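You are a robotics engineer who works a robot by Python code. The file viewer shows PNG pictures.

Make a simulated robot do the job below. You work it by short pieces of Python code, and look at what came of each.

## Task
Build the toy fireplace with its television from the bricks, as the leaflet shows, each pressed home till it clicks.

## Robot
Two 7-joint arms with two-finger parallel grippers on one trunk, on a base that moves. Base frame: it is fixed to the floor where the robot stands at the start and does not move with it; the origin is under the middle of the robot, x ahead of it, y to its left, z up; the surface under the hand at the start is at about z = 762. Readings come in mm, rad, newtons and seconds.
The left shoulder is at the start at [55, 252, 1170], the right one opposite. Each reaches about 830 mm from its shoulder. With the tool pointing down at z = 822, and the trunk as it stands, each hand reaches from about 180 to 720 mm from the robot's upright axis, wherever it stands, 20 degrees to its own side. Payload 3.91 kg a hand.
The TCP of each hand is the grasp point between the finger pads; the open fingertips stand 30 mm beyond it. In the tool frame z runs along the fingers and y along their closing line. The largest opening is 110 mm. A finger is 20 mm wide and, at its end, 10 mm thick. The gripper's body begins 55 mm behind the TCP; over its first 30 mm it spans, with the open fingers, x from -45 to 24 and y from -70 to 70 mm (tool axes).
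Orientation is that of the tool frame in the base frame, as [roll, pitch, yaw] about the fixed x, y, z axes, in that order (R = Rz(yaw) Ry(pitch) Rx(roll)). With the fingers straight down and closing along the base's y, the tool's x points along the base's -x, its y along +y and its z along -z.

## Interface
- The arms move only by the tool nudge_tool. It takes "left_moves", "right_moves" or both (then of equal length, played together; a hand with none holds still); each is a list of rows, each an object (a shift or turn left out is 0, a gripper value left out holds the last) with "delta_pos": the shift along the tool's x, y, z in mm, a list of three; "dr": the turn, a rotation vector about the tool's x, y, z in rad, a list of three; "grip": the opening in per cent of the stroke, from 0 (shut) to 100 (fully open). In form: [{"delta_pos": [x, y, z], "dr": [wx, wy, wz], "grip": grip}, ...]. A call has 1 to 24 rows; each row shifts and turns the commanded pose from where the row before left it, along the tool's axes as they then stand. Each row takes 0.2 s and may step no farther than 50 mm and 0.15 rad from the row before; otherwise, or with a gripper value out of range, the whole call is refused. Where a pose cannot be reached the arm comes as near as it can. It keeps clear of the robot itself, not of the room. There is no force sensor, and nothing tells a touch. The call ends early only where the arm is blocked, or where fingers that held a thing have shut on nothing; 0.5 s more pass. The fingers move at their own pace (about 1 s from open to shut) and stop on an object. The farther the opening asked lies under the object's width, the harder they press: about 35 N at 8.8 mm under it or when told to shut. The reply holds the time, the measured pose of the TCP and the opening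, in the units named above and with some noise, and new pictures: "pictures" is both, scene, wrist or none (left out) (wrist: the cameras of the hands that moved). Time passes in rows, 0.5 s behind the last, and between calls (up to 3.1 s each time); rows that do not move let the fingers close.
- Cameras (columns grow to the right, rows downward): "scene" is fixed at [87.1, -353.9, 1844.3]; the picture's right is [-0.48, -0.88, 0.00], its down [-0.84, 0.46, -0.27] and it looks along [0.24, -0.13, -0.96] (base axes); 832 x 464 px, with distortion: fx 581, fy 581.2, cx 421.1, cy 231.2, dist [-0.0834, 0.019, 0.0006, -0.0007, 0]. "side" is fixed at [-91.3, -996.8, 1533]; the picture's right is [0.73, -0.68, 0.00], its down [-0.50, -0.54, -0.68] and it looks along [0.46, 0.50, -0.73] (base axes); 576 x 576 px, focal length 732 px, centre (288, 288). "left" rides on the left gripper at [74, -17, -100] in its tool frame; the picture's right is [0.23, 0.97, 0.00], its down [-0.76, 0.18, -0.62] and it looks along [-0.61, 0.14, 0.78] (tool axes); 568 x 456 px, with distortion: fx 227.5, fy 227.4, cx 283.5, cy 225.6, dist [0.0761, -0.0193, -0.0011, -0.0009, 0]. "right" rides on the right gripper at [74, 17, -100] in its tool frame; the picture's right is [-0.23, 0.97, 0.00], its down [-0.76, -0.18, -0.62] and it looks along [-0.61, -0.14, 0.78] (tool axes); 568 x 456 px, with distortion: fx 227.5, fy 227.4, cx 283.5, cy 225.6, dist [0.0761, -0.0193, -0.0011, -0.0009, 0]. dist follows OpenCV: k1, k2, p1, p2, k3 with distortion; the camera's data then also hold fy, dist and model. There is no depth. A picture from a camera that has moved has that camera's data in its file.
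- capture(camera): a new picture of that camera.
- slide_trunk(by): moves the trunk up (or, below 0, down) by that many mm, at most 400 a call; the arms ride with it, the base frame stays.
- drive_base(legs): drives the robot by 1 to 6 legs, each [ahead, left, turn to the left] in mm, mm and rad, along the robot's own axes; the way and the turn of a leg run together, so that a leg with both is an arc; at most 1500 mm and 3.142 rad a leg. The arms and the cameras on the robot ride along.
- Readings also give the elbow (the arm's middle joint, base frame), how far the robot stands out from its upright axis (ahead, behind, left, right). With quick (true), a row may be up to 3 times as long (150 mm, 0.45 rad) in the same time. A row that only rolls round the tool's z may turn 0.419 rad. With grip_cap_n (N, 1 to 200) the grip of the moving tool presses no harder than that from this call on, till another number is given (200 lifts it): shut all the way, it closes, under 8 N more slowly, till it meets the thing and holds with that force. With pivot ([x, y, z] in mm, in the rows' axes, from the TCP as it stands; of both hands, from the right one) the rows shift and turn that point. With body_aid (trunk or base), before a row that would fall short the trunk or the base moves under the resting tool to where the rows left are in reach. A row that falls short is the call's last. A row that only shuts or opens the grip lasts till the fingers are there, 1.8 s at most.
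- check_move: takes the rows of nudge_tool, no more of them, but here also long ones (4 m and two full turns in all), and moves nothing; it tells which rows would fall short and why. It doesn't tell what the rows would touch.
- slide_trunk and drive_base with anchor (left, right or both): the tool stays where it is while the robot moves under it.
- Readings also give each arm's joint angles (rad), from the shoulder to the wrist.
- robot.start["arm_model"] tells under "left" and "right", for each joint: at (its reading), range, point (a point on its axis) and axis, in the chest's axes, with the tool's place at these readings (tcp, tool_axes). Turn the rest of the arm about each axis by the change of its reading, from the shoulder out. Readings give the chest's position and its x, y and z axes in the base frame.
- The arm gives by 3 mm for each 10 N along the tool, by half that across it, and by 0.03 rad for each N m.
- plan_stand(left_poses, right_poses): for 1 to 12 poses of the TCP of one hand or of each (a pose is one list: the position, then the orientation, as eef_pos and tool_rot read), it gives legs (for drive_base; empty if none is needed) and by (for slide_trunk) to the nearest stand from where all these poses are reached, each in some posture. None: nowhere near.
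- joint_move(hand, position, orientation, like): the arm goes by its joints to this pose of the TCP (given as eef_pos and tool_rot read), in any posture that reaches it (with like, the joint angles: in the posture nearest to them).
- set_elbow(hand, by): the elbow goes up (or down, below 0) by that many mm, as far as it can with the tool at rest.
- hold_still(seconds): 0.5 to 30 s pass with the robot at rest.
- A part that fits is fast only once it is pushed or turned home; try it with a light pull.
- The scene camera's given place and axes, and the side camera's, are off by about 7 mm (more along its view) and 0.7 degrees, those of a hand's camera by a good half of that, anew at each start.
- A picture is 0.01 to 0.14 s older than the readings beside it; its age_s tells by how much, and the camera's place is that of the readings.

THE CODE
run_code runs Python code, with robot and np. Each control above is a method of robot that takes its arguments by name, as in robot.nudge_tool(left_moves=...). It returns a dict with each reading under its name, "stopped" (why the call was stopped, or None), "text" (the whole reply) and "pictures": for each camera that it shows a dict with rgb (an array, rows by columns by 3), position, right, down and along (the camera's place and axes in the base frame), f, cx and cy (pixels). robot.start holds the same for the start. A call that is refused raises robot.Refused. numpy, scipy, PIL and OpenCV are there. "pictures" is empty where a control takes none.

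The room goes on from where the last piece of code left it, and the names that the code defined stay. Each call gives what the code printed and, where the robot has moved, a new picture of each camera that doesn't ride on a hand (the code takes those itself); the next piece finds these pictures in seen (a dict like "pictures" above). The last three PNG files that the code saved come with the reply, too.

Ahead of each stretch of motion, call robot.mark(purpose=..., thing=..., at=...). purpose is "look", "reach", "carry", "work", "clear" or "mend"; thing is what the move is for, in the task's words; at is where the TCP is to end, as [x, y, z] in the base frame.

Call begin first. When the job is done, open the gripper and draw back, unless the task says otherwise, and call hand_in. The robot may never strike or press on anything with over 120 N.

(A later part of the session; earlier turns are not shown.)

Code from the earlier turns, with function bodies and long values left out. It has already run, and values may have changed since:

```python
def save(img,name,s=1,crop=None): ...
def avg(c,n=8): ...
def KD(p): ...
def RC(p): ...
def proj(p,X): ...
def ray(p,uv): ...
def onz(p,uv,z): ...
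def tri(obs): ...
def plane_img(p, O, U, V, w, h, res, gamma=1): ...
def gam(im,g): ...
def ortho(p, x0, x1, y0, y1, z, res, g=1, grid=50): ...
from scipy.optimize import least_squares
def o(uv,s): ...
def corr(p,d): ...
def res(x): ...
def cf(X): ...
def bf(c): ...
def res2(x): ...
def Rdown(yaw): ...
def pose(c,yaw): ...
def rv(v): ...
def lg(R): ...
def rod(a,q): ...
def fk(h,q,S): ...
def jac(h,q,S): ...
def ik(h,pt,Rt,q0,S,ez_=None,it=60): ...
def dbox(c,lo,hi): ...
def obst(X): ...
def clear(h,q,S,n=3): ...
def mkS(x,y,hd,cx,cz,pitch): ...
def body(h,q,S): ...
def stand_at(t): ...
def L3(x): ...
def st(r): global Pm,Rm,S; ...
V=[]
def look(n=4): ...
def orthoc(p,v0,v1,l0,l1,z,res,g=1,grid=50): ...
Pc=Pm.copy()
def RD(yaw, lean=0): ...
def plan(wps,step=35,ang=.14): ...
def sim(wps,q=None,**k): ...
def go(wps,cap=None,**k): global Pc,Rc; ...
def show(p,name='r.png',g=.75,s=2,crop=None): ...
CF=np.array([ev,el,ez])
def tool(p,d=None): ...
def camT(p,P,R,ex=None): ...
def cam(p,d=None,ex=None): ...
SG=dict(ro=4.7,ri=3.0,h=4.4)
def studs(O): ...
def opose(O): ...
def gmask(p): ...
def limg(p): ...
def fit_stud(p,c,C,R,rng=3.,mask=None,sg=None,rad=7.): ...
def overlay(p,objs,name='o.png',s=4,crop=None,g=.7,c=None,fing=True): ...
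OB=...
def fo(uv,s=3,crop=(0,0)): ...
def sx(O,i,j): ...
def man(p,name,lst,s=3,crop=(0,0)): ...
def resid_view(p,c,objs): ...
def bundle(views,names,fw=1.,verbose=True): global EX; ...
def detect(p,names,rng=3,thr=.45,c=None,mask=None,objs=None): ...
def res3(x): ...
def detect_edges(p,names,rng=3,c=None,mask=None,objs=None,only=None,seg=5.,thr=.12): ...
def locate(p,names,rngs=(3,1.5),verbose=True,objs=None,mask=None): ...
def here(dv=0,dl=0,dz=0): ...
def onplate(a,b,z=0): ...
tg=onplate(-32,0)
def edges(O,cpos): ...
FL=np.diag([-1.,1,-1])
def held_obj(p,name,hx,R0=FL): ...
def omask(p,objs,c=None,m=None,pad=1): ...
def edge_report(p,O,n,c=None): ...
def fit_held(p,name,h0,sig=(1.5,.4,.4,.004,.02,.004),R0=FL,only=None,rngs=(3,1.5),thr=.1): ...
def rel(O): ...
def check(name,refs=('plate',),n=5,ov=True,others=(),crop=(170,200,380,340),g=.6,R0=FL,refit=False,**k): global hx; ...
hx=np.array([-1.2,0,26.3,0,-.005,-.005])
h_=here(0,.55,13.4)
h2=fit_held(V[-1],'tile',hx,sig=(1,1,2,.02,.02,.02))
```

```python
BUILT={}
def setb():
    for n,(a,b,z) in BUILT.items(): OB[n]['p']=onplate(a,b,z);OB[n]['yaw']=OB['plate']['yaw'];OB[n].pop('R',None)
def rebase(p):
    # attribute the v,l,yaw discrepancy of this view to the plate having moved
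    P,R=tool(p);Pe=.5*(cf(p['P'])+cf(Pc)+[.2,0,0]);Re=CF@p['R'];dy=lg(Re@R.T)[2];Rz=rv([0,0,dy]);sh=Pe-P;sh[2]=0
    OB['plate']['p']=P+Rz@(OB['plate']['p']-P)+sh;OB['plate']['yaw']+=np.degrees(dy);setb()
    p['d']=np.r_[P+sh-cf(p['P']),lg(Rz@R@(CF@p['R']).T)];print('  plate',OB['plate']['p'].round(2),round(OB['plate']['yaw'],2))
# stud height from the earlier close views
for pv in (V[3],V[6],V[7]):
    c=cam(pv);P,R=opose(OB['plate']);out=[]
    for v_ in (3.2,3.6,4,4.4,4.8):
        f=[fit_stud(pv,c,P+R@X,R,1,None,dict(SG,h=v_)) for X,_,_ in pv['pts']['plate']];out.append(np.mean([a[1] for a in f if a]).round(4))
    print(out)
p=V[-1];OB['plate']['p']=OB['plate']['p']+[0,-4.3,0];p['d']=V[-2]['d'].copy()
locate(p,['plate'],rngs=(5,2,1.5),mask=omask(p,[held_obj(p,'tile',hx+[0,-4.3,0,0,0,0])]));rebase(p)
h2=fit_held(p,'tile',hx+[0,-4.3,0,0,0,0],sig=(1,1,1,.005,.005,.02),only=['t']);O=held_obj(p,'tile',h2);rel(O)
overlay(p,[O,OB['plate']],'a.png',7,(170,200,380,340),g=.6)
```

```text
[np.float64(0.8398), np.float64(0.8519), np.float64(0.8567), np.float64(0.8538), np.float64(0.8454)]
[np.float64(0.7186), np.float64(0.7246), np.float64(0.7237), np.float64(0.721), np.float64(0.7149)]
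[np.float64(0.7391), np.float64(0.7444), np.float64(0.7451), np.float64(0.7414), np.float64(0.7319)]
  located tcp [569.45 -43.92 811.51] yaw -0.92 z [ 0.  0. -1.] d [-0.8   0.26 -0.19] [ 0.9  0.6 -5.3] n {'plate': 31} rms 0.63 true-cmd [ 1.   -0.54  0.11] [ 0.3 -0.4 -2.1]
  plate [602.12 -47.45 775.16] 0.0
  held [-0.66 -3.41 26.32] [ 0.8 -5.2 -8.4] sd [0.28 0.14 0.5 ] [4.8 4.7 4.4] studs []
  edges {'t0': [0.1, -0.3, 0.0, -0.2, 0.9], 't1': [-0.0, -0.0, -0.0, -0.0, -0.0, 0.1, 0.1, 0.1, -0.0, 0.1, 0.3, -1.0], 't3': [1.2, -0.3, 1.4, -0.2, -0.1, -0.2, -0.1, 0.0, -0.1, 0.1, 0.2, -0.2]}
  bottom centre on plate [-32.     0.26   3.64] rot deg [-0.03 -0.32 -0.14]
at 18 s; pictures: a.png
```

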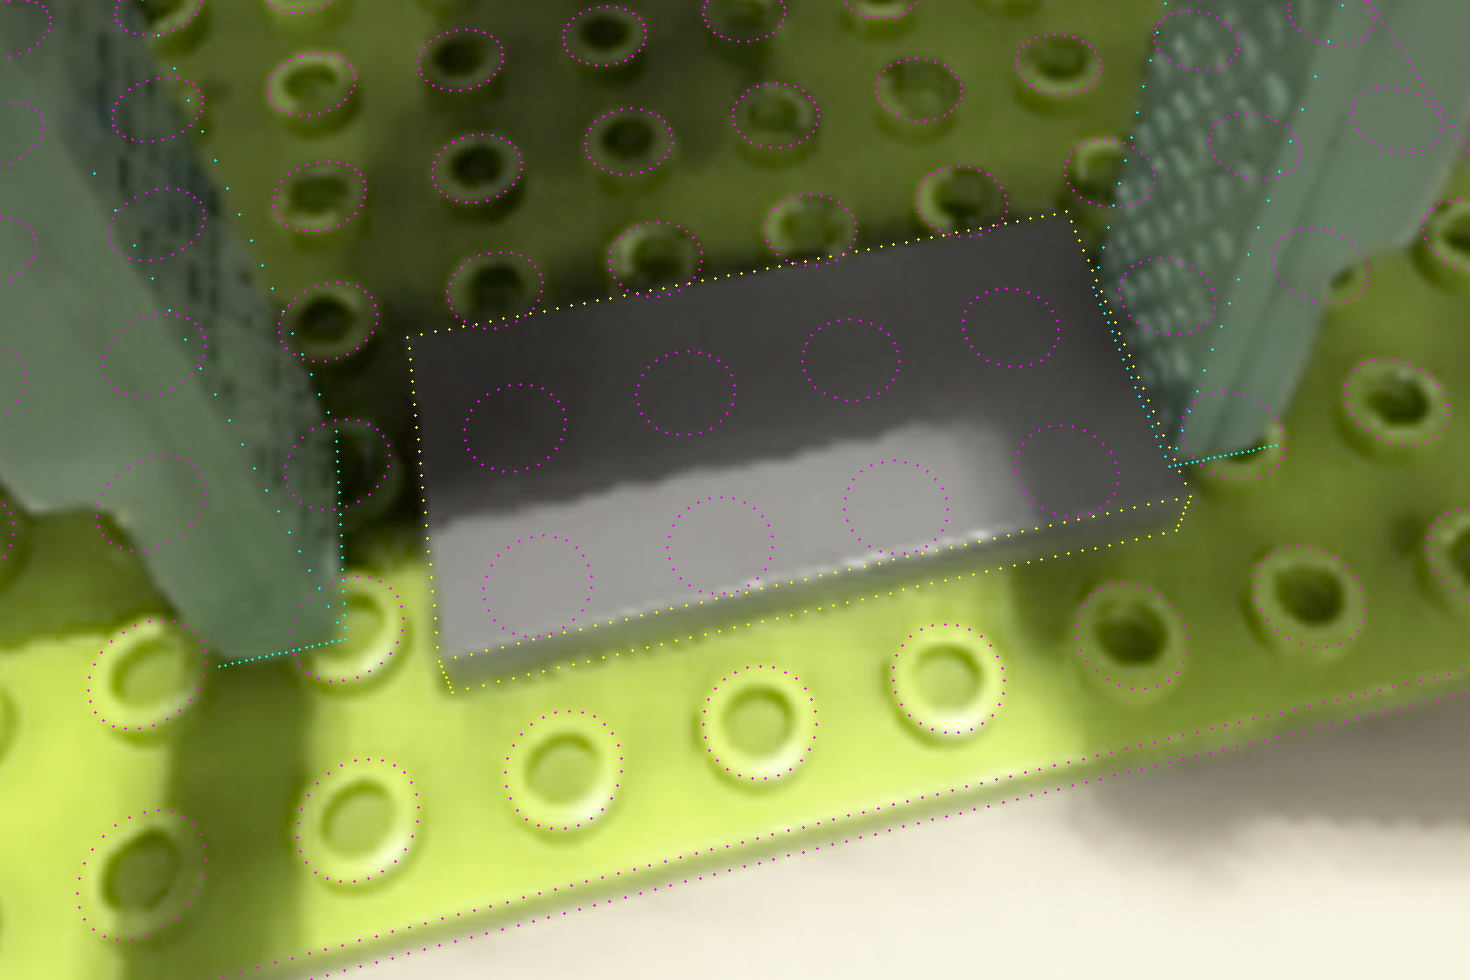

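```python
SG['h']=3.8
BUILT['tile']=(-32,0,6.4+3.7);setb();tg=onplate(-32,0)
robot.mark(purpose='work',thing='dark grey tile',at=L3(bf([tg[0],tg[1],814])))
c_=[tg[0]-.3,tg[1],824]
r=go([(here(0,0,2),None),(here(.5,-2,8),None),(c_,RD(-.2)),(c_,None,0),([c_[0],c_[1],819.5],None,None,3)])
def see(n=5,refs=('plate',),crop=(170,200,380,340),g=.6,rngs=(4,1.5),ov=True,draw=None):
    p=look(n);locate(p,list(refs),rngs=rngs,mask=omask(p,[OB[x] for x in BUILT if x not in refs]))
    if ov: overlay(p,[dict(OB[x],col=(255,255,0)) for x in (draw or BUILT)]+([] if draw else [OB['plate']]),'a.png',int(1500/(crop[2]-crop[0])),crop,g=g)
    return p
p=see()
```

```text
t 20.4 stop None tcp [571.5 -49.2 820.4] yaw -0.1 z [ 0.     0.004 -1.   ] w 0.0 elbow [ 455. -333.  966.] q [ 0.72  0.88 -0.42  1.94  0.94 -1.77  1.26] fk- [-0.3  0.7 -0.3] chest [40.5, -33.1, 1178.1] [(31, 'leaf', 'fore'), (115, 'lwall', 'grip')]
   meas-cmd [ 1.6 -1.8  0.9] [ 3.6 -0.   1.7]
  located tcp [571.3  -47.89 819.97] yaw -0.10 z [-0.     0.002 -1.   ] d [-0.16  1.35 -0.43] [-1.8  0.3 -0. ] n {'plate': 37} rms 0.58 true-cmd [ 1.48 -0.44  0.47] [1.8 0.3 1.7]
at 20 s; pictures: scene, side, a.png
```

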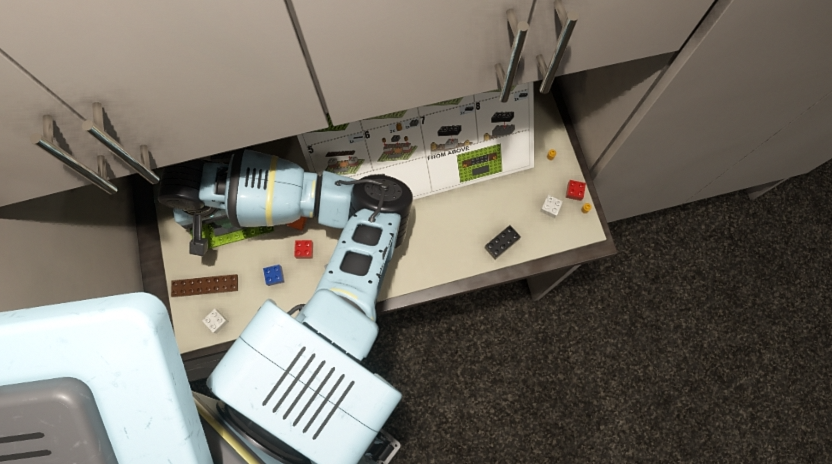

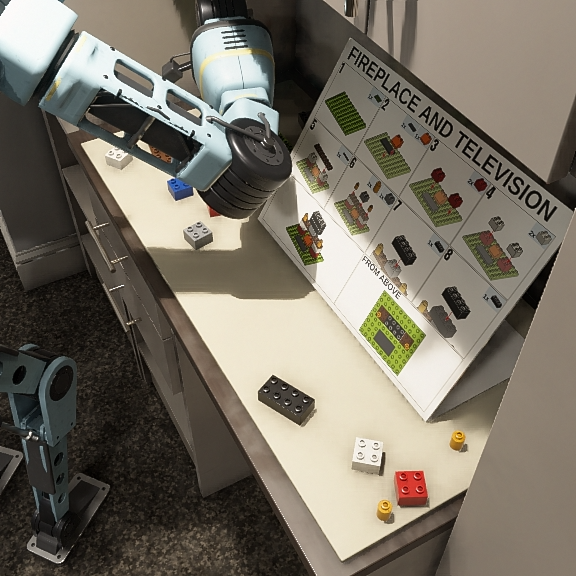

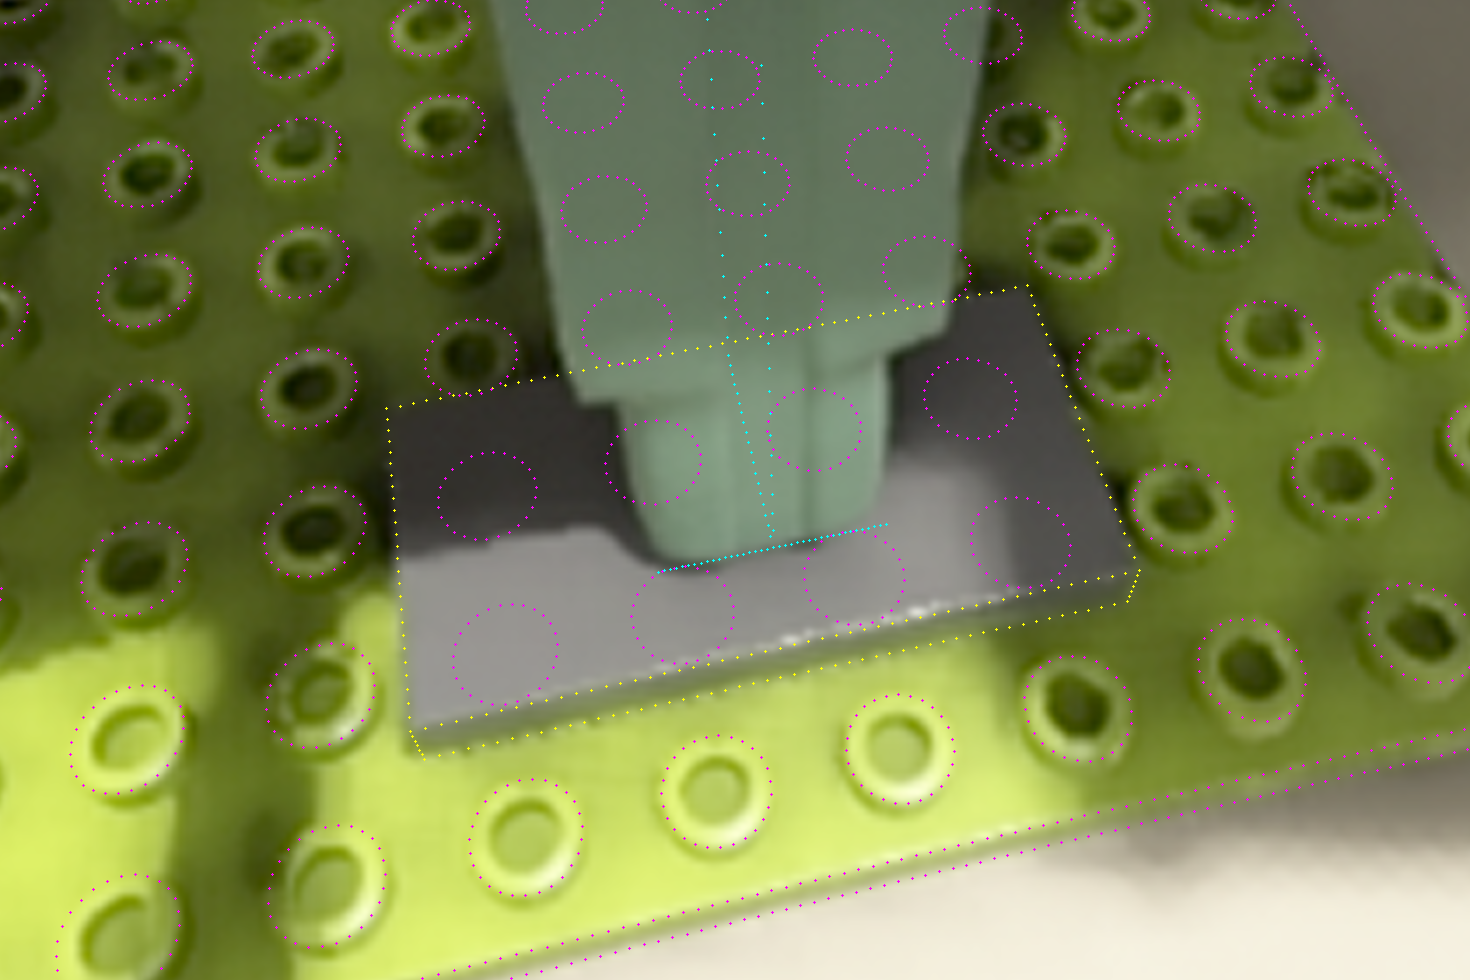

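```python
for z in (813,807,801):
    r=go([([c_[0]-.5,c_[1],z],None,None,3)]);p=see(3,ov=False)
    if tool(p)[0][2]<812.5: break
overlay(p,[OB['tile'],OB['plate']],'a.png',7,(170,200,380,340),g=.6)
```

```text
t 21.2 stop None tcp [570.  -48.4 816.4] yaw -0.1 z [ 0.001  0.004 -1.   ] w 0.0 elbow [ 456. -334.  964.] q [ 0.71  0.87 -0.42  1.94  0.93 -1.76  1.26] fk- [-0.  -0.4  0.5] chest [39.8, -33.0, 1178.2] [(31, 'leaf', 'fore'), (116, 'lwall', 'grip')]
   meas-cmd [ 0.7 -1.   3.4] [ 3.6 -1.   1.7]
  located tcp [570.2  -47.8  816.88] yaw -0.13 z [ 0.003  0.003 -1.   ] d [0.17 0.65 0.48] [-0.7 -1.5 -0.6] n {'plate': 36} rms 0.64 true-cmd [ 0.88 -0.35  3.88] [ 2.9 -2.5  1.2]
t 21.8 stop None tcp [569.5 -48.2 816. ] yaw -0.0 z [ 0.007  0.007 -1.   ] w 0.0 elbow [ 456. -334.  964.] q [ 0.71  0.87 -0.42  1.93  0.93 -1.75  1.26] fk- [ 2.3 -0.3  1.4] chest [40.3, -33.1, 1179.3] [(30, 'leaf', 'fore'), (115, 'lwall', 'grip')]
   meas-cmd [ 0.1 -0.7  9. ] [ 6.6 -7.   2.7]
  located tcp [570.09 -47.82 816.36] yaw -0.16 z [ 0.005  0.004 -1.   ] d [0.63 0.35 0.36] [-2.5  1.6 -2. ] n {'plate': 38} rms 0.56 true-cmd [ 0.76 -0.37  9.36] [ 4.  -5.4  0.7]
t 22.5 stop None tcp [570.4 -48.4 813.2] yaw -0.0 z [ 0.005  0.005 -1.   ] w 0.0 elbow [ 454. -329.  964.] q [ 0.71  0.87 -0.43  1.92  0.92 -1.75  1.25] fk- [-0.2  0.6  0.4] chest [38.2, -32.3, 1178.0] [(31, 'leaf', 'fore'), (115, 'lwall', 'grip')]
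   meas-cmd [ 1.1 -1.  12.2] [ 4.6 -5.   2.7]
  located tcp [570.14 -47.75 813.48] yaw -0.16 z [ 0.004  0.002 -1.   ] d [-0.31  0.7   0.28] [-2.5  0.7 -2. ] n {'plate': 37} rms 0.63 true-cmd [ 0.81 -0.3  12.48] [ 2.1 -4.3  0.7]
at 22 s; pictures: scene, side, a.png
```

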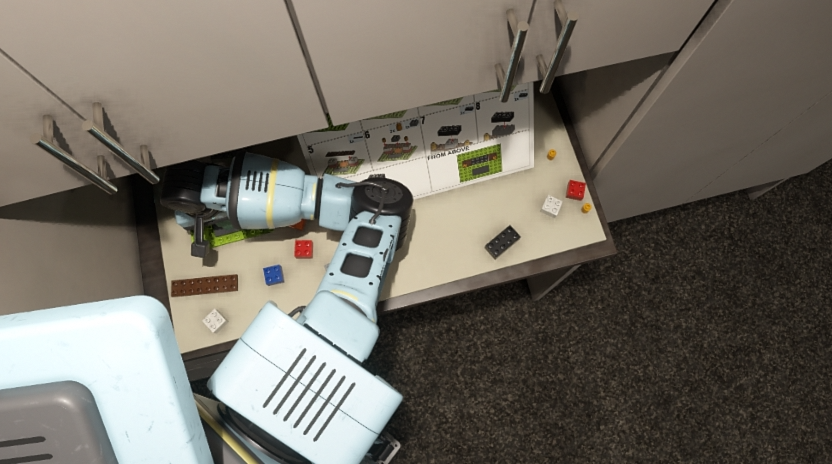

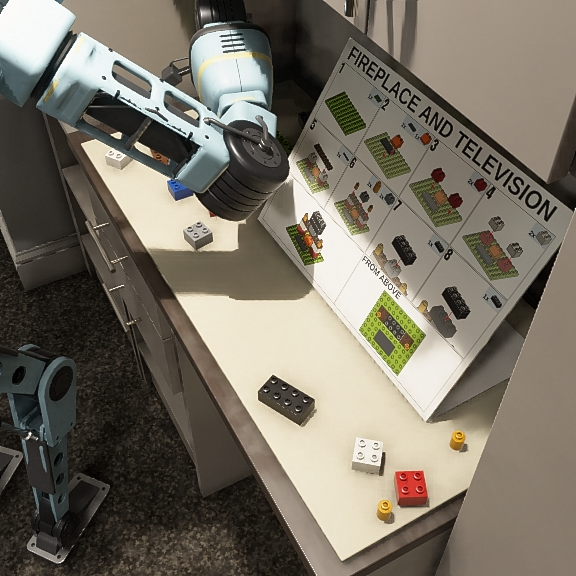

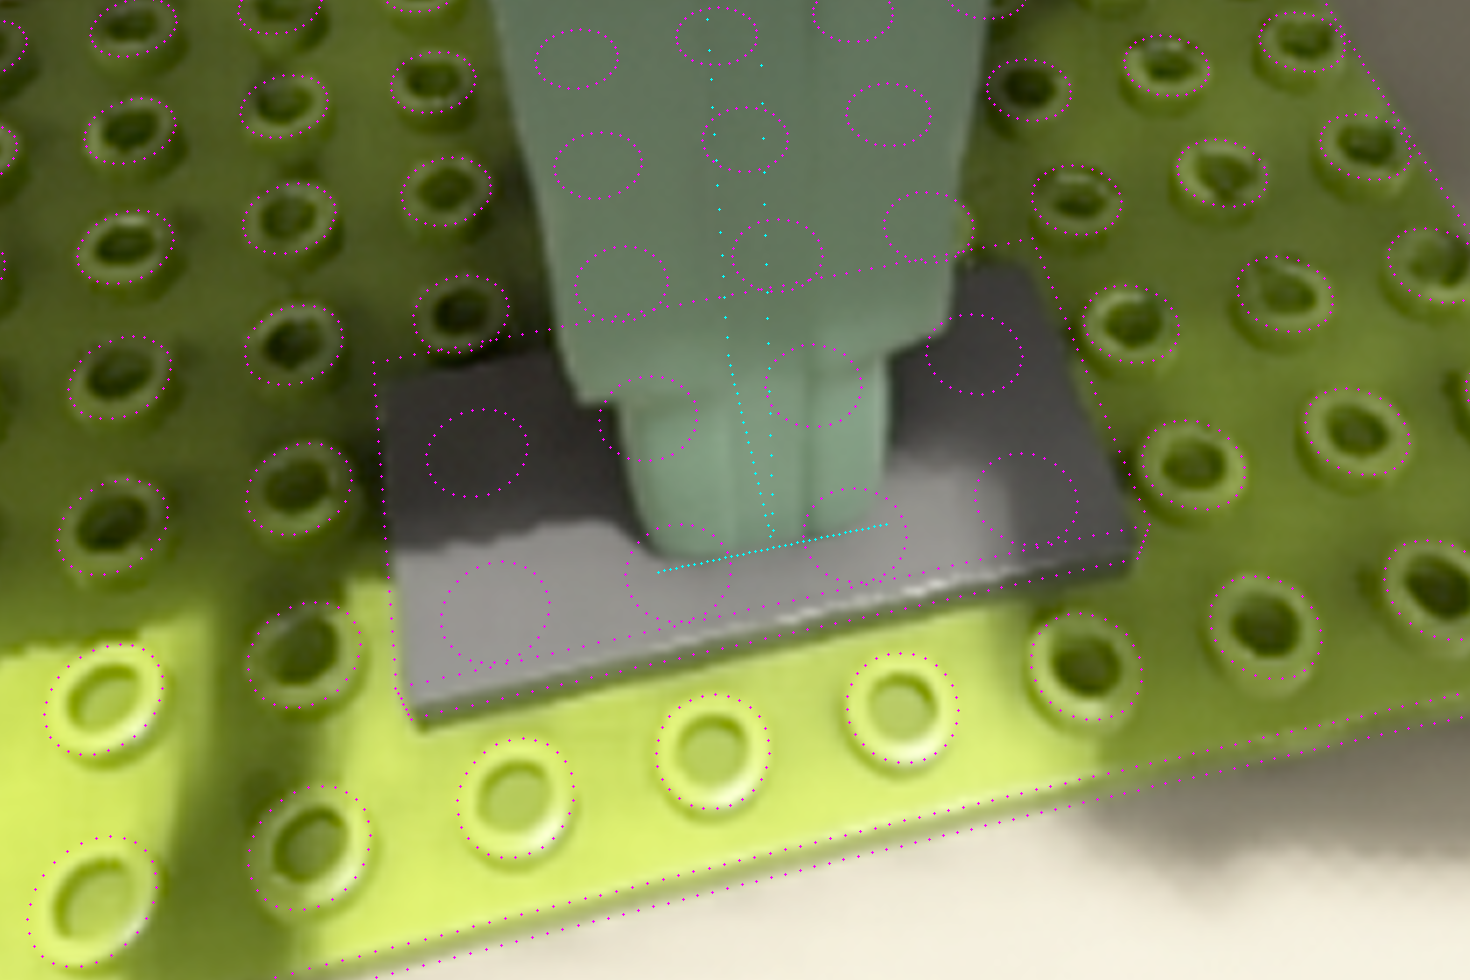

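```python
BUILT['tile']=(-32,0,6.4);setb()
r=go([([c_[0]-.5,c_[1],796.5],None,None,3)]);p=see(3)
```

```text
t 23.0 stop None tcp [570.4 -48.5 813.1] yaw -0.2 z [ 0.009  0.006 -1.   ] w 0.0 elbow [ 452. -333.  966.] q [ 0.7   0.87 -0.43  1.93  0.92 -1.75  1.25] fk- [-0.8  0.9  0.3] chest [37.7, -32.1, 1178.1] [(31, 'leaf', 'fore'), (114, 'lwall', 'grip')]
   meas-cmd [ 1.  -1.  16.6] [ 5.6 -9.   0.7]
  located tcp [570.04 -47.79 813.35] yaw -0.16 z [ 0.008  0.004 -1.   ] d [-0.31  0.69  0.25] [-2.1  0.7 -0. ] n {'plate': 42} rms 0.66 true-cmd [ 0.72 -0.34 16.85] [ 3.5 -8.4  0.7]
at 23 s; pictures: scene, side, a.png
```

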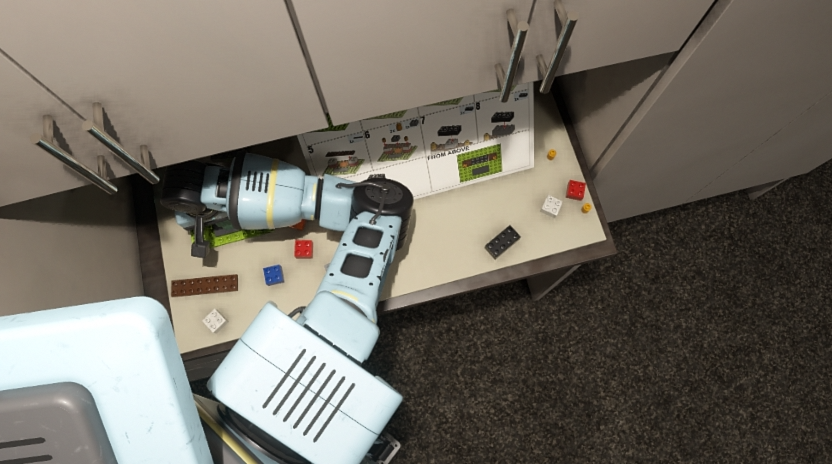

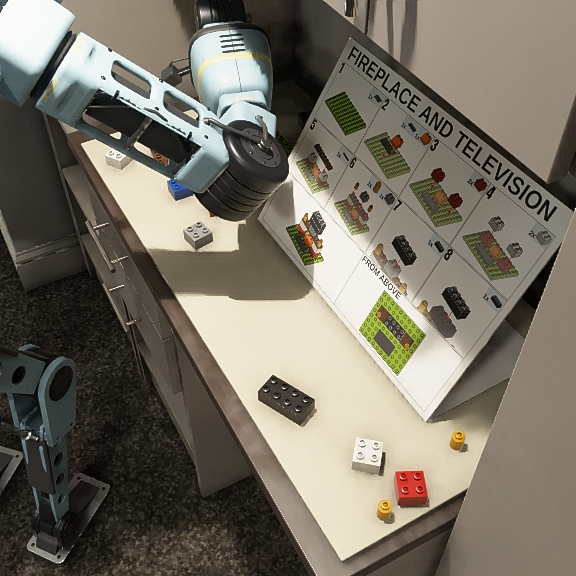

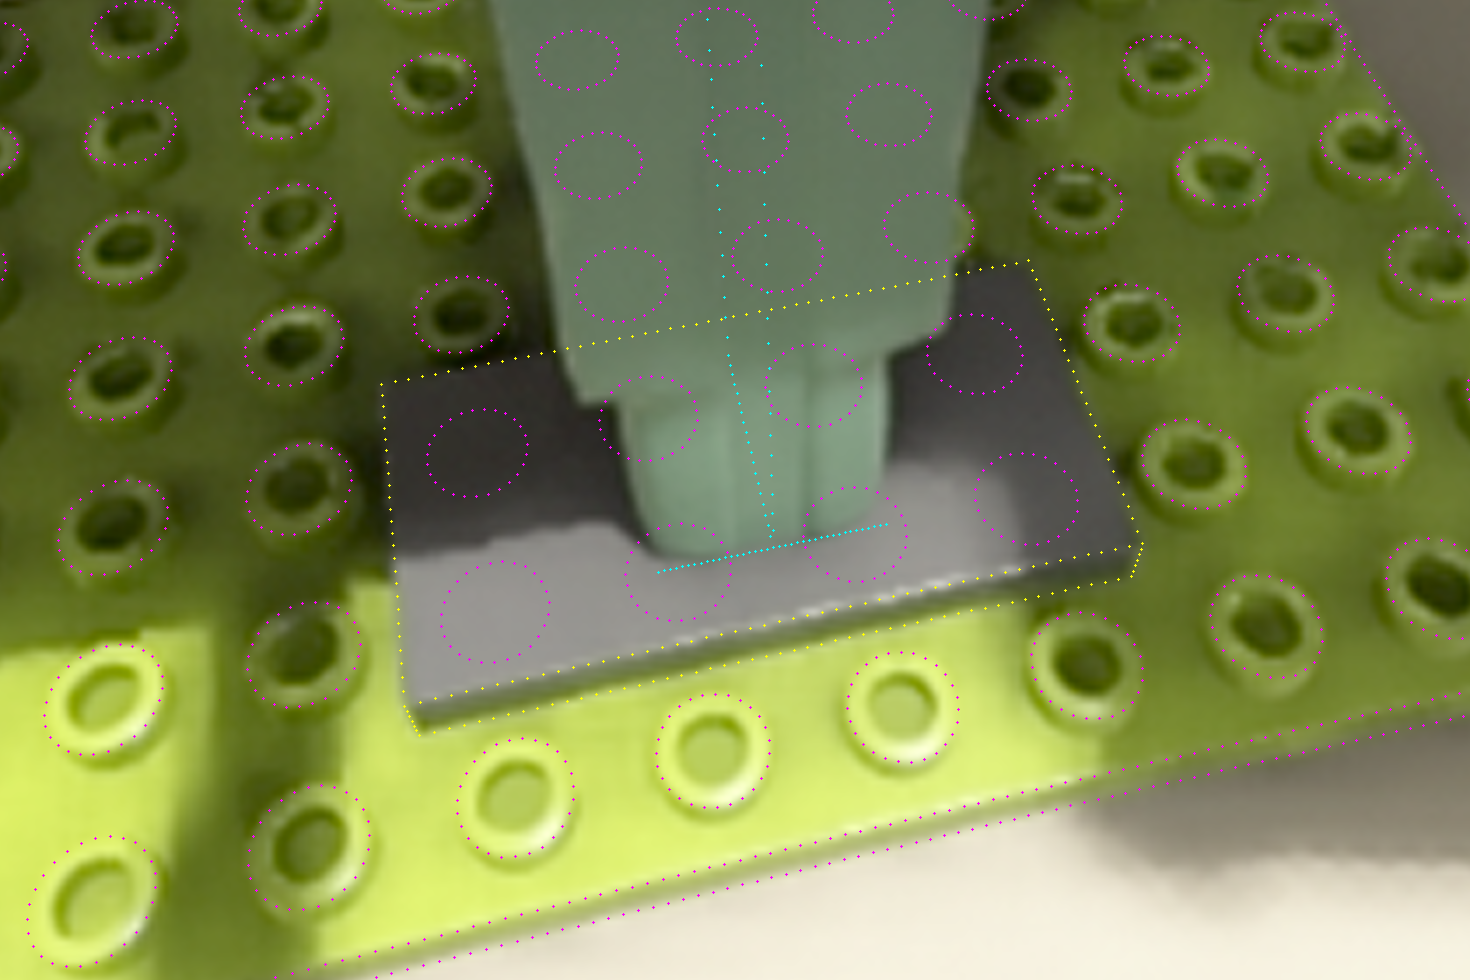

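```python
TIP=31.8;ZT=OB['plate']['p'][2]-6.4
def obst(X):
    c=cf(X);n=np.array([-261,0,148.5]);n/=np.linalg.norm(n)
    return {'cab':dbox(c,[475,-760,1220],[900,600,2200]),'hd1':dbox(c,[435,-115,1245],[480,-45,1480]),'hd2':dbox(c,[435,-552,1245],[480,-485,1480]),
       'lwall':dbox(c,[360,137,0],[900,600,2200]),'rcab':dbox(c,[472,-1600,0],[900,-758,2200]),'back':798-c[...,0],
       'leaf':np.maximum(dbox(c,[525,-655,760],[800,-231,1038]),(c-[527,0,775])@n)}
def body(h,q,S):
    p,R,pts,ax=fk(h,q,S);B=[]
    for t in np.linspace(.2,1,6): B.append(('upper',pts[1]+(pts[3]-pts[1])*t,58))
    B.append(('elbow',pts[3],80))
    for t,r in [(-.2,45),(0,45),(.1,52),(.2,58),(.33,62),(.45,62),(.7,42)]: B.append(('fore',pts[4]+(pts[5]-pts[4])*t,r))
    B.append(('wrist',pts[5],52));B.append(('flange',pts[6],42))
    B.append(('cam',p+R@[80,17,-108],22))
    for x in (-45,24):
        for y in (-70,-35,0,35,70):
            for z in(-55,-100): B.append(('grip',p+R@[x,y,z],0))
    return B
OB['orange'].update(p=np.array([548,-176,ZT+19.2]),yaw=-35)
def fit_obj(views,name,rngs=(5,2,1.5),only=None,useedge=True,fixz=True,thr=.1):
    O=OB[name]
    for rng in rngs:
        for p in views:
            detect(p,[name],rng,thr=.4)
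            if useedge: detect_edges(p,[name],min(rng,3),only=only,thr=thr)
        x0=np.r_[O['p'],O['yaw']];cams=[cam(p) for p in views]
        def f(x):
            e=np.concatenate([resid_view(p,c,{name:dict(O,p=x[:3],yaw=x[3])}) for p,c in zip(views,cams)]);return np.r_[(x-x0)/[10,10,.01 if fixz else 5,10],np.sign(e)*np.sqrt(2*(np.sqrt(1+e*e)-1))]
        s=least_squares(f,x0,x_scale='jac');O['p']=s.x[:3];O['yaw']=s.x[3]
    print(' ',name,O['p'].round(2),round(O['yaw'],2),'rms %.2f'%np.sqrt(np.mean(s.fun**2)),len(s.fun),[len(p['pts'][name]) for p in views])
c=cam(V[1]);X=onz(c,[fo((628,88),6,(200,225)),fo((702,117),6,(200,225))],ZT+23);d=X[0]-X[1];yw=np.degrees(np.arctan2(-d[0],d[1]));print(X,yw)
OB['orange'].update(p=np.r_[X.mean(0)[:2]-8*np.array([np.cos(np.radians(yw)),np.sin(np.radians(yw))]),ZT+19.2],yaw=yw);fit_obj([V[1]],'orange',rngs=(3,2))
O=OB['orange']
w=[([c_[0]-.5,c_[1],822],None,None,13),([562,-75,838],RD(-7),50),([O['p'][0]-3,O['p'][1]+2,834],RD(O['yaw']),50)]
sim(w+[([O['p'][0],O['p'][1],807],None)])
robot.mark(purpose='reach',thing='orange slope brick',at=L3(bf([O['p'][0],O['p'][1],807])))
r=go(w);p=see(ov=False);fit_obj([p],'orange');fit_obj([p],'red')
overlay(p,[OB[x] for x in ['orange','red','plate','tile']],'a.png',3,(0,130,500,456))
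```

```text
[[ 556.812 -173.371  791.756]
 [ 550.037 -186.617  791.756]] -27.090294747622384
  orange [ 546.99 -175.92  787.96] -33.77 rms 1.27 32 [1]
[569. -47. 809.] el [ 450. -330.  963.] [ 0.71  0.86 -0.43  1.91  0.92 -1.75  1.25] 0.0 [(33, 'leaf', 'fore'), (114, 'lwall', 'grip')]
[569. -47. 822.] el [ 453. -330.  967.] [ 0.72  0.87 -0.42  1.93  0.94 -1.78  1.26] 0.0 [(36, 'leaf', 'fore'), (114, 'lwall', 'grip')]
[562. -75. 838.] el [ 447. -357.  978.] [ 0.63  0.94 -0.32  2.02  0.99 -1.79  1.39] 0.0 [(49, 'leaf', 'fore'), (139, 'cab', 'wrist')]
[ 557. -100.  837.] el [ 437. -381.  988.] [ 0.52  0.99 -0.24  2.07  1.02 -1.75  1.49] 0.0 [(52, 'leaf', 'grip'), (140, 'cab', 'wrist')]
[ 553. -124.  836.] el [ 426. -404. 1000.] [ 0.39  1.04 -0.14  2.1   1.04 -1.71  1.58] 0.0 [(25, 'leaf', 'grip'), (141, 'cab', 'wrist')]
[ 548. -149.  835.] el [ 413. -426. 1013.] [ 0.23  1.09 -0.01  2.13  1.06 -1.66  1.67] 0.0 [(30, 'leaf', 'grip'), (136, 'cab', 'elbow')]
[ 544. -174.  834.] el [ 397. -446. 1023.] [ 0.06  1.1   0.14  2.16  1.08 -1.62  1.75] 0.0 [(26, 'leaf', 'grip'), (131, 'cab', 'elbow')]
[ 547. -176.  807.] el [ 393. -443. 1014.] [ 0.07  1.08  0.08  2.1   1.02 -1.57  1.72] 0.0 [(10, 'leaf', 'grip'), (141, 'cab', 'elbow')]
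t 25.0 stop None tcp [ 544.6 -175.7  832.5] yaw -33.7 z [-0.002 -0.001 -1.   ] w 50.3 elbow [ 416. -455. 1066.] q [-0.02  1.24  0.13  2.17  1.14 -1.49  1.82] fk- [-0.5 -0.9  1.3] chest [41.1, -32.4, 1176.8] [(25, 'leaf', 'grip'), (88, 'cab', 'elbow')]
   meas-cmd [ 0.6 -1.8 -1.5] [-0.8  1.7  1.6]
  located tcp [ 545.28 -174.73  834.69] yaw -33.72 z [-0.001  0.001 -1.   ] d [0.65 0.97 2.19] [ 1.6 -1.  -0.8] n {'plate': 33} rms 0.70 true-cmd [ 1.29 -0.81  0.69] [0.8 0.8 0.8]
  orange [ 547.24 -175.1   787.96] -33.73 rms 0.58 28 [2]
  red [ 485.61 -176.46  787.18] -14.89 rms 0.55 43 [4]
at 25 s; pictures: scene, side, a.png
```

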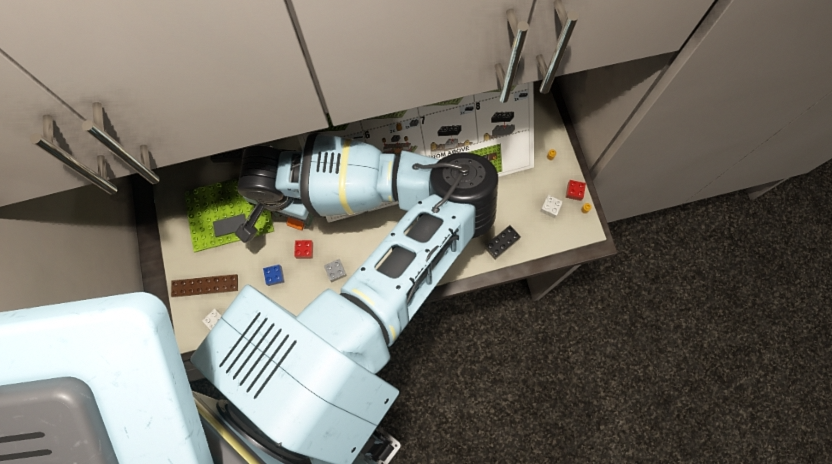

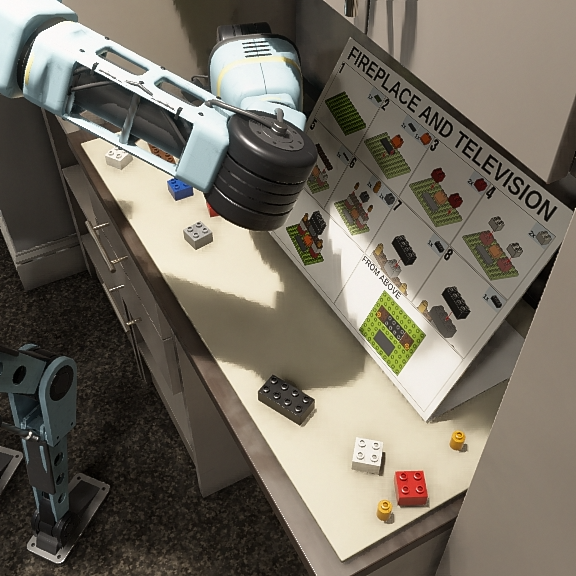

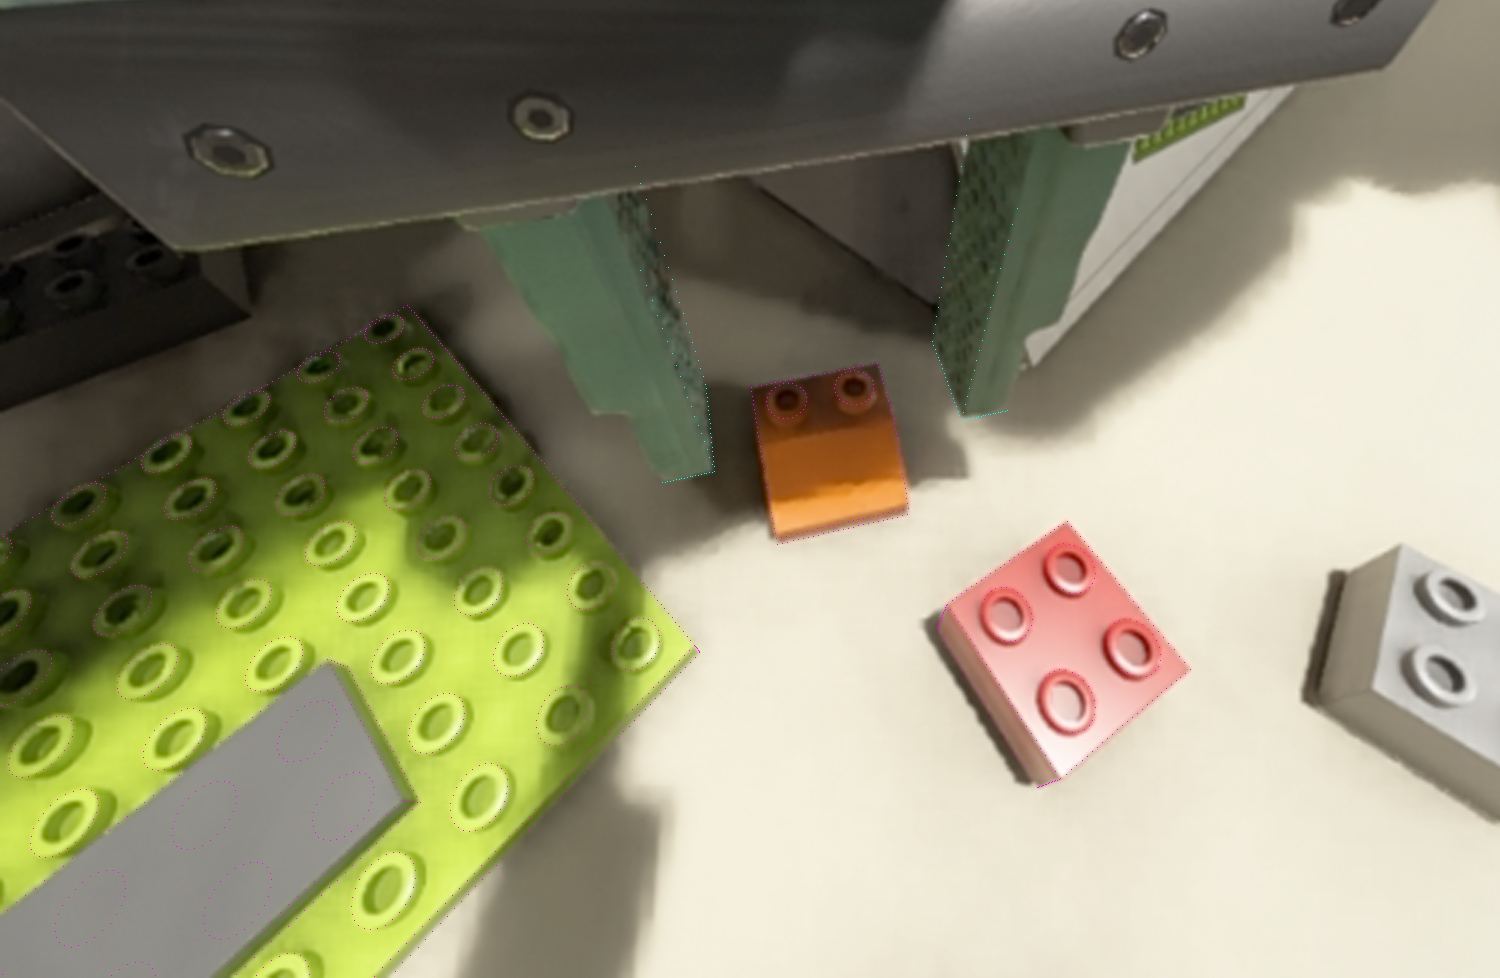

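```python
OFF=np.array([1.,-.6,.4])
def grasp(name,yaw=None,hgt=6.8,cap=25):
    global hx
    O=OB[name];yaw=O['yaw'] if yaw is None else yaw;t=np.r_[O['p'][:2],ZT+hgt+TIP]-OFF
    go([(t+[0,0,14],RD(yaw-.08),None,15),(t,None,None,8),(t,None),(t,None,0)],cap=cap)
    hx=np.array([0,0,TIP+hgt-O['h'],0,0,0.])
grasp('orange')
p=see(ov=False);hx[2]=tool(p)[0][2]-(ZT+19.2);hx=fit_held(p,'orange',hx,sig=(1.5,.4,.2,.004,.005,.004));overlay(p,[held_obj(p,'orange',hx)],'a.png',7,(170,180,380,340))
```

```text
t 27.1 stop None tcp [ 546.3 -173.7  807.1] yaw -33.7 z [ 0.001 -0.001 -1.   ] w 30.5 elbow [ 414. -451. 1045.] q [ 0.05  1.21  0.01  2.12  1.09 -1.45  1.8 ] fk- [-1.  -0.5  0.4] chest [40.9, -32.5, 1176.8] [(11, 'leaf', 'grip'), (102, 'cab', 'elbow')]
   meas-cmd [0.1 0.8 0.1] [-1.  -0.5  2.3]
  located tcp [ 546.13 -173.27  807.78] yaw -33.68 z [-0.001 -0.    -1.   ] d [-0.19  0.48  0.68] [ 0.7  1.  -0. ] n {'plate': 30} rms 0.49 true-cmd [-0.1   1.23  0.83] [-0.3  0.5  2.3]
  held [-0.72 -0.   19.8 ] [ 0.2 -0.2 -0.1] sd [0.15 0.4  0.2 ] [4.  5.  3.8] studs []
  edges {'t3': [-0.3], 'l1': [-0.0, -0.0, 0.1, -0.0, 0.1]}
at 27 s; pictures: scene, side, a.png
```

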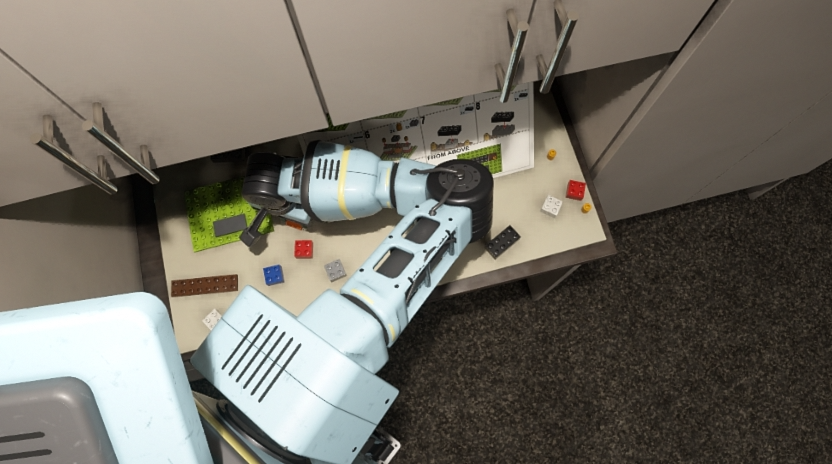

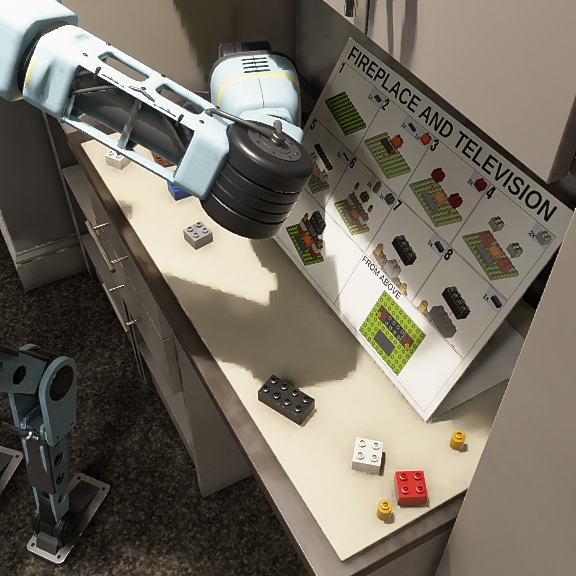

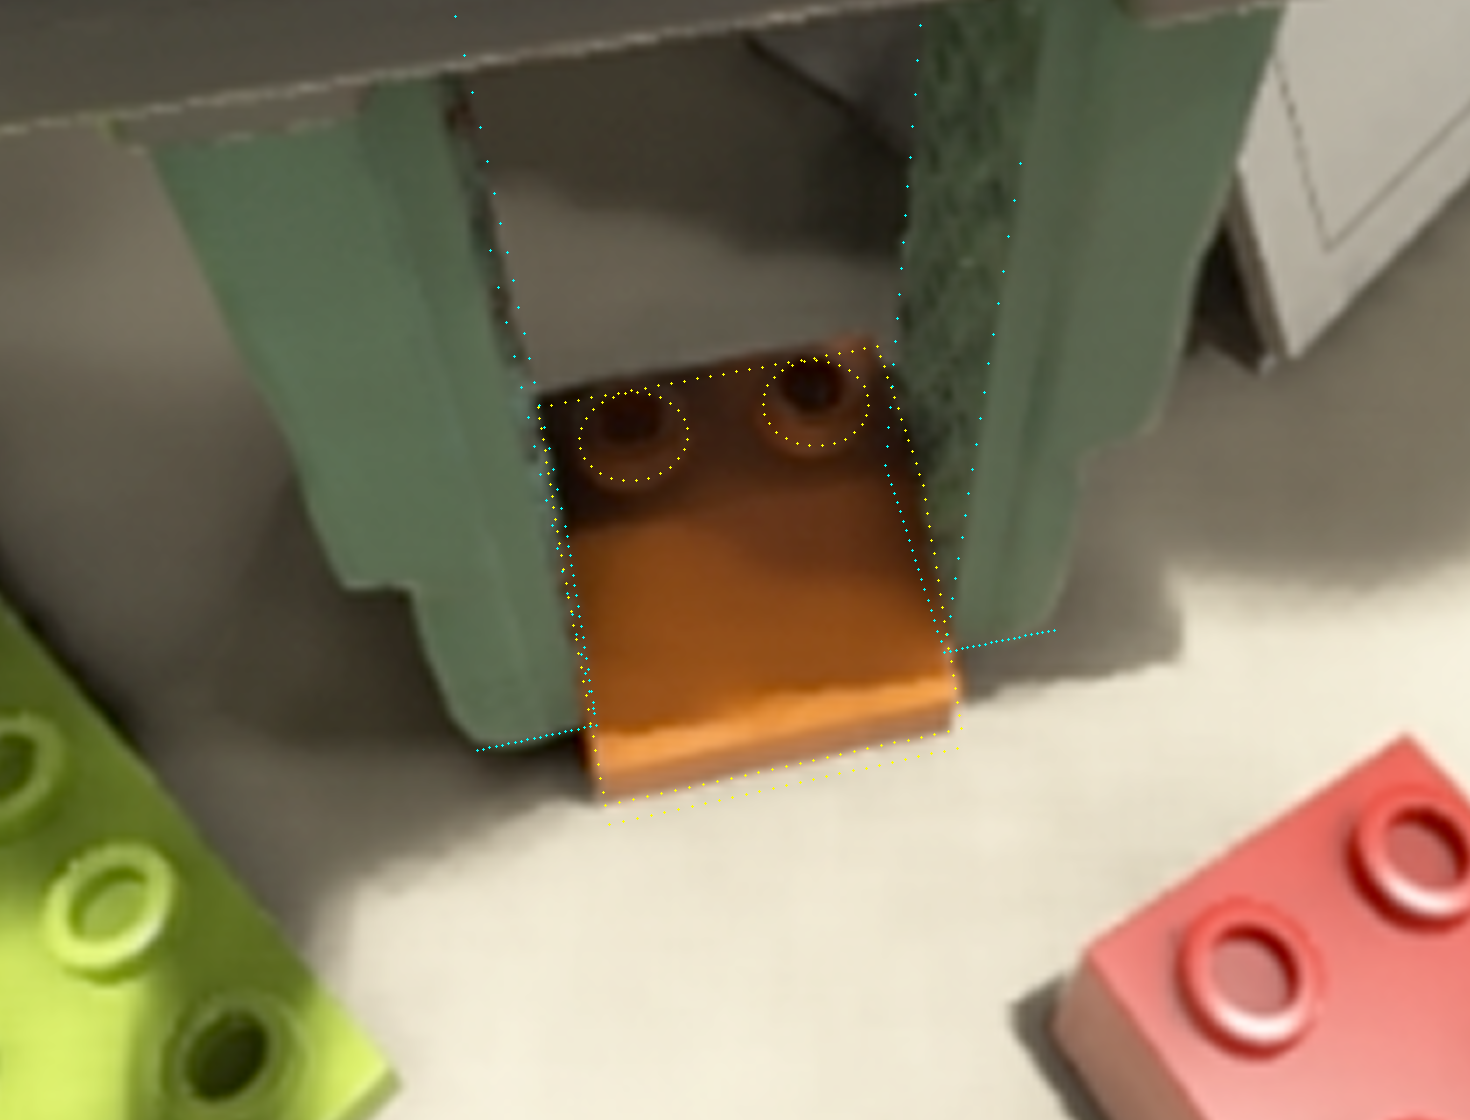

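```python
OB['orange']['lip']=6.4
def detect(p,names,rng=3,thr=.45,c=None,mask=None,objs=None):
    c=c or cam(p);m=gmask(p) if mask is None else mask;objs=objs or OB
    for n in names:
        O=objs[n];P,R=opose(O);l=[]
        for X in studs(O):
            f=fit_stud(p,c,P+R@X,R,rng,None,rad=5.8) if n=='H' else fit_stud(p,c,P+R@X,R,rng,m,rad=7 if n=='plate' else 6.3)
            if f and f[1]>thr and np.abs(f[2]).max()<rng: l.append((X,f[0],.15+.6*(1-f[1])))
        p.setdefault('pts',{})[n]=l
HS=(1.5,.5,.2,.004,.005,.004)
hx[0]=-2.2;hx=fit_held(p,'orange',hx,sig=HS,rngs=(2,1.5))
def target(name,a,b,z,Rt,R0=FL):
    # commanded TCP (counter frame) that puts the held thing's bottom centre at plate coords a,b,z
    Rr=CF@Rt;return onplate(a,b,z)-Rr@(hx[:3]+rv(hx[3:])@R0@[0,0,-OB[name]['h']])-OFF
OFF=np.array([.7,-.2,.4])
Rt=RD(OB['plate']['yaw']-.1);t=target('orange',16,0,7.5,Rt)
w=[(here(0,0,10),None,None,10),(here(3,15,28),RD(-28),None,25),(t+[-6,-8,12],RD(-2)),(t,Rt,None,6)]
sim(w)
robot.mark(purpose='carry',thing='orange slope brick',at=L3(bf(t-[0,0,7.5])))
r=go(w,cap=200);b,a=check('orange',others=['tile'],refit=True,sig=(.3,.3,.1,.002,.003,.003),rngs=(2,1.5),crop=(170,180,380,340))
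```

```text
held [-2.47  0.   19.82] [ 0.4  0.4 -0.3] sd [0.13 0.17 0.19] [3.9 4.8 3.7] studs [[0.3, 0.5], [-0.3, -0.8]]
  edges {'t3': [-0.1, -0.1, 0.1, 0.1], 'l1': [-0.2, -0.1, -0.1, -0.1, 0.0], 'b1': [0.0, 0.0, 0.1, 0.0, 0.1]}
[ 546. -175.  817.] el [ 416. -451. 1053.] [ 0.03  1.22  0.04  2.14  1.11 -1.46  1.81] 0.0 [(15, 'leaf', 'grip'), (97, 'cab', 'elbow')]
[ 549. -160.  835.] el [ 429. -442. 1057.] [ 0.16  1.25 -0.03  2.15  1.14 -1.51  1.75] 0.0 [(19, 'leaf', 'grip'), (88, 'cab', 'elbow')]
[ 564. -133.  835.] el [ 444. -418. 1038.] [ 0.41  1.19 -0.23  2.08  1.13 -1.57  1.63] 0.0 [(15, 'leaf', 'grip'), (104, 'cab', 'elbow')]
[ 579. -107.  834.] el [ 455. -390. 1016.] [ 0.58  1.1  -0.34  2.01  1.09 -1.64  1.51] 0.0 [(43, 'leaf', 'fore'), (123, 'cab', 'upper')]
[594. -81. 834.] el [ 466. -361. 1001.] [ 0.72  1.02 -0.42  1.92  1.06 -1.69  1.37] 0.0 [(29, 'leaf', 'fore'), (128, 'cab', 'upper')]
[609. -55. 833.] el [ 476. -332.  992.] [ 0.83  0.95 -0.49  1.84  1.03 -1.72  1.24] 0.0 [(15, 'leaf', 'fore'), (121, 'lwall', 'grip')]
[611. -53. 829.] el [ 477. -329.  990.] [ 0.84  0.94 -0.5   1.82  1.02 -1.72  1.22] 0.0 [(13, 'leaf', 'fore'), (119, 'lwall', 'grip')]
[613. -50. 825.] el [ 477. -326.  988.] [ 0.85  0.93 -0.51  1.8   1.01 -1.71  1.21] 0.0 [(13, 'leaf', 'fore'), (116, 'lwall', 'grip')]
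[615. -47. 821.] el [ 477. -322.  986.] [ 0.86  0.92 -0.52  1.78  1.   -1.7   1.19] 0.0 [(14, 'leaf', 'fore'), (114, 'lwall', 'grip')]
t 29.4 stop None tcp [614.8 -45.3 821.7] yaw -0.2 z [-0.001 -0.002 -1.   ] w 30.5 elbow [ 478. -319.  982.] q [ 0.85  0.89 -0.5   1.78  0.98 -1.73  1.18] fk- [-0.4  0.4 -0.4] chest [41.0, -32.6, 1176.4] [(13, 'leaf', 'fore'), (111, 'lwall', 'grip')]
   meas-cmd [-0.1  2.   0.4] [-1.6  1.  -1.1]
  located tcp [614.75 -44.76 822.28] yaw -0.13 z [-0.001 -0.001 -1.   ] d [-0.07  0.52  0.58] [ 0.5 -0.4  0.5] n {'plate': 38} rms 0.64 true-cmd [-0.21  2.48  1.  ] [-1.1  0.7 -0.6]
  held [-2.5  -0.11 19.79] [ 0.4  1.  -0.4] sd [0.09 0.17 0.1 ] [2.  3.  2.9] studs [[0.6, 0.3], [-0.3, 0.2]]
  edges {'t3': [0.2, -0.2, -0.1, -0.6], 'l1': [-0.1, -0.1, -0.0, -0.0, -0.0], 'b1': [0.2, 0.2, 0.4, 0.4, 0.3]}
  bottom centre on plate [15.08  2.53  8.13] rot deg [-0.08  0.09 -0.11]
at 29 s; pictures: scene, side, a.png
```

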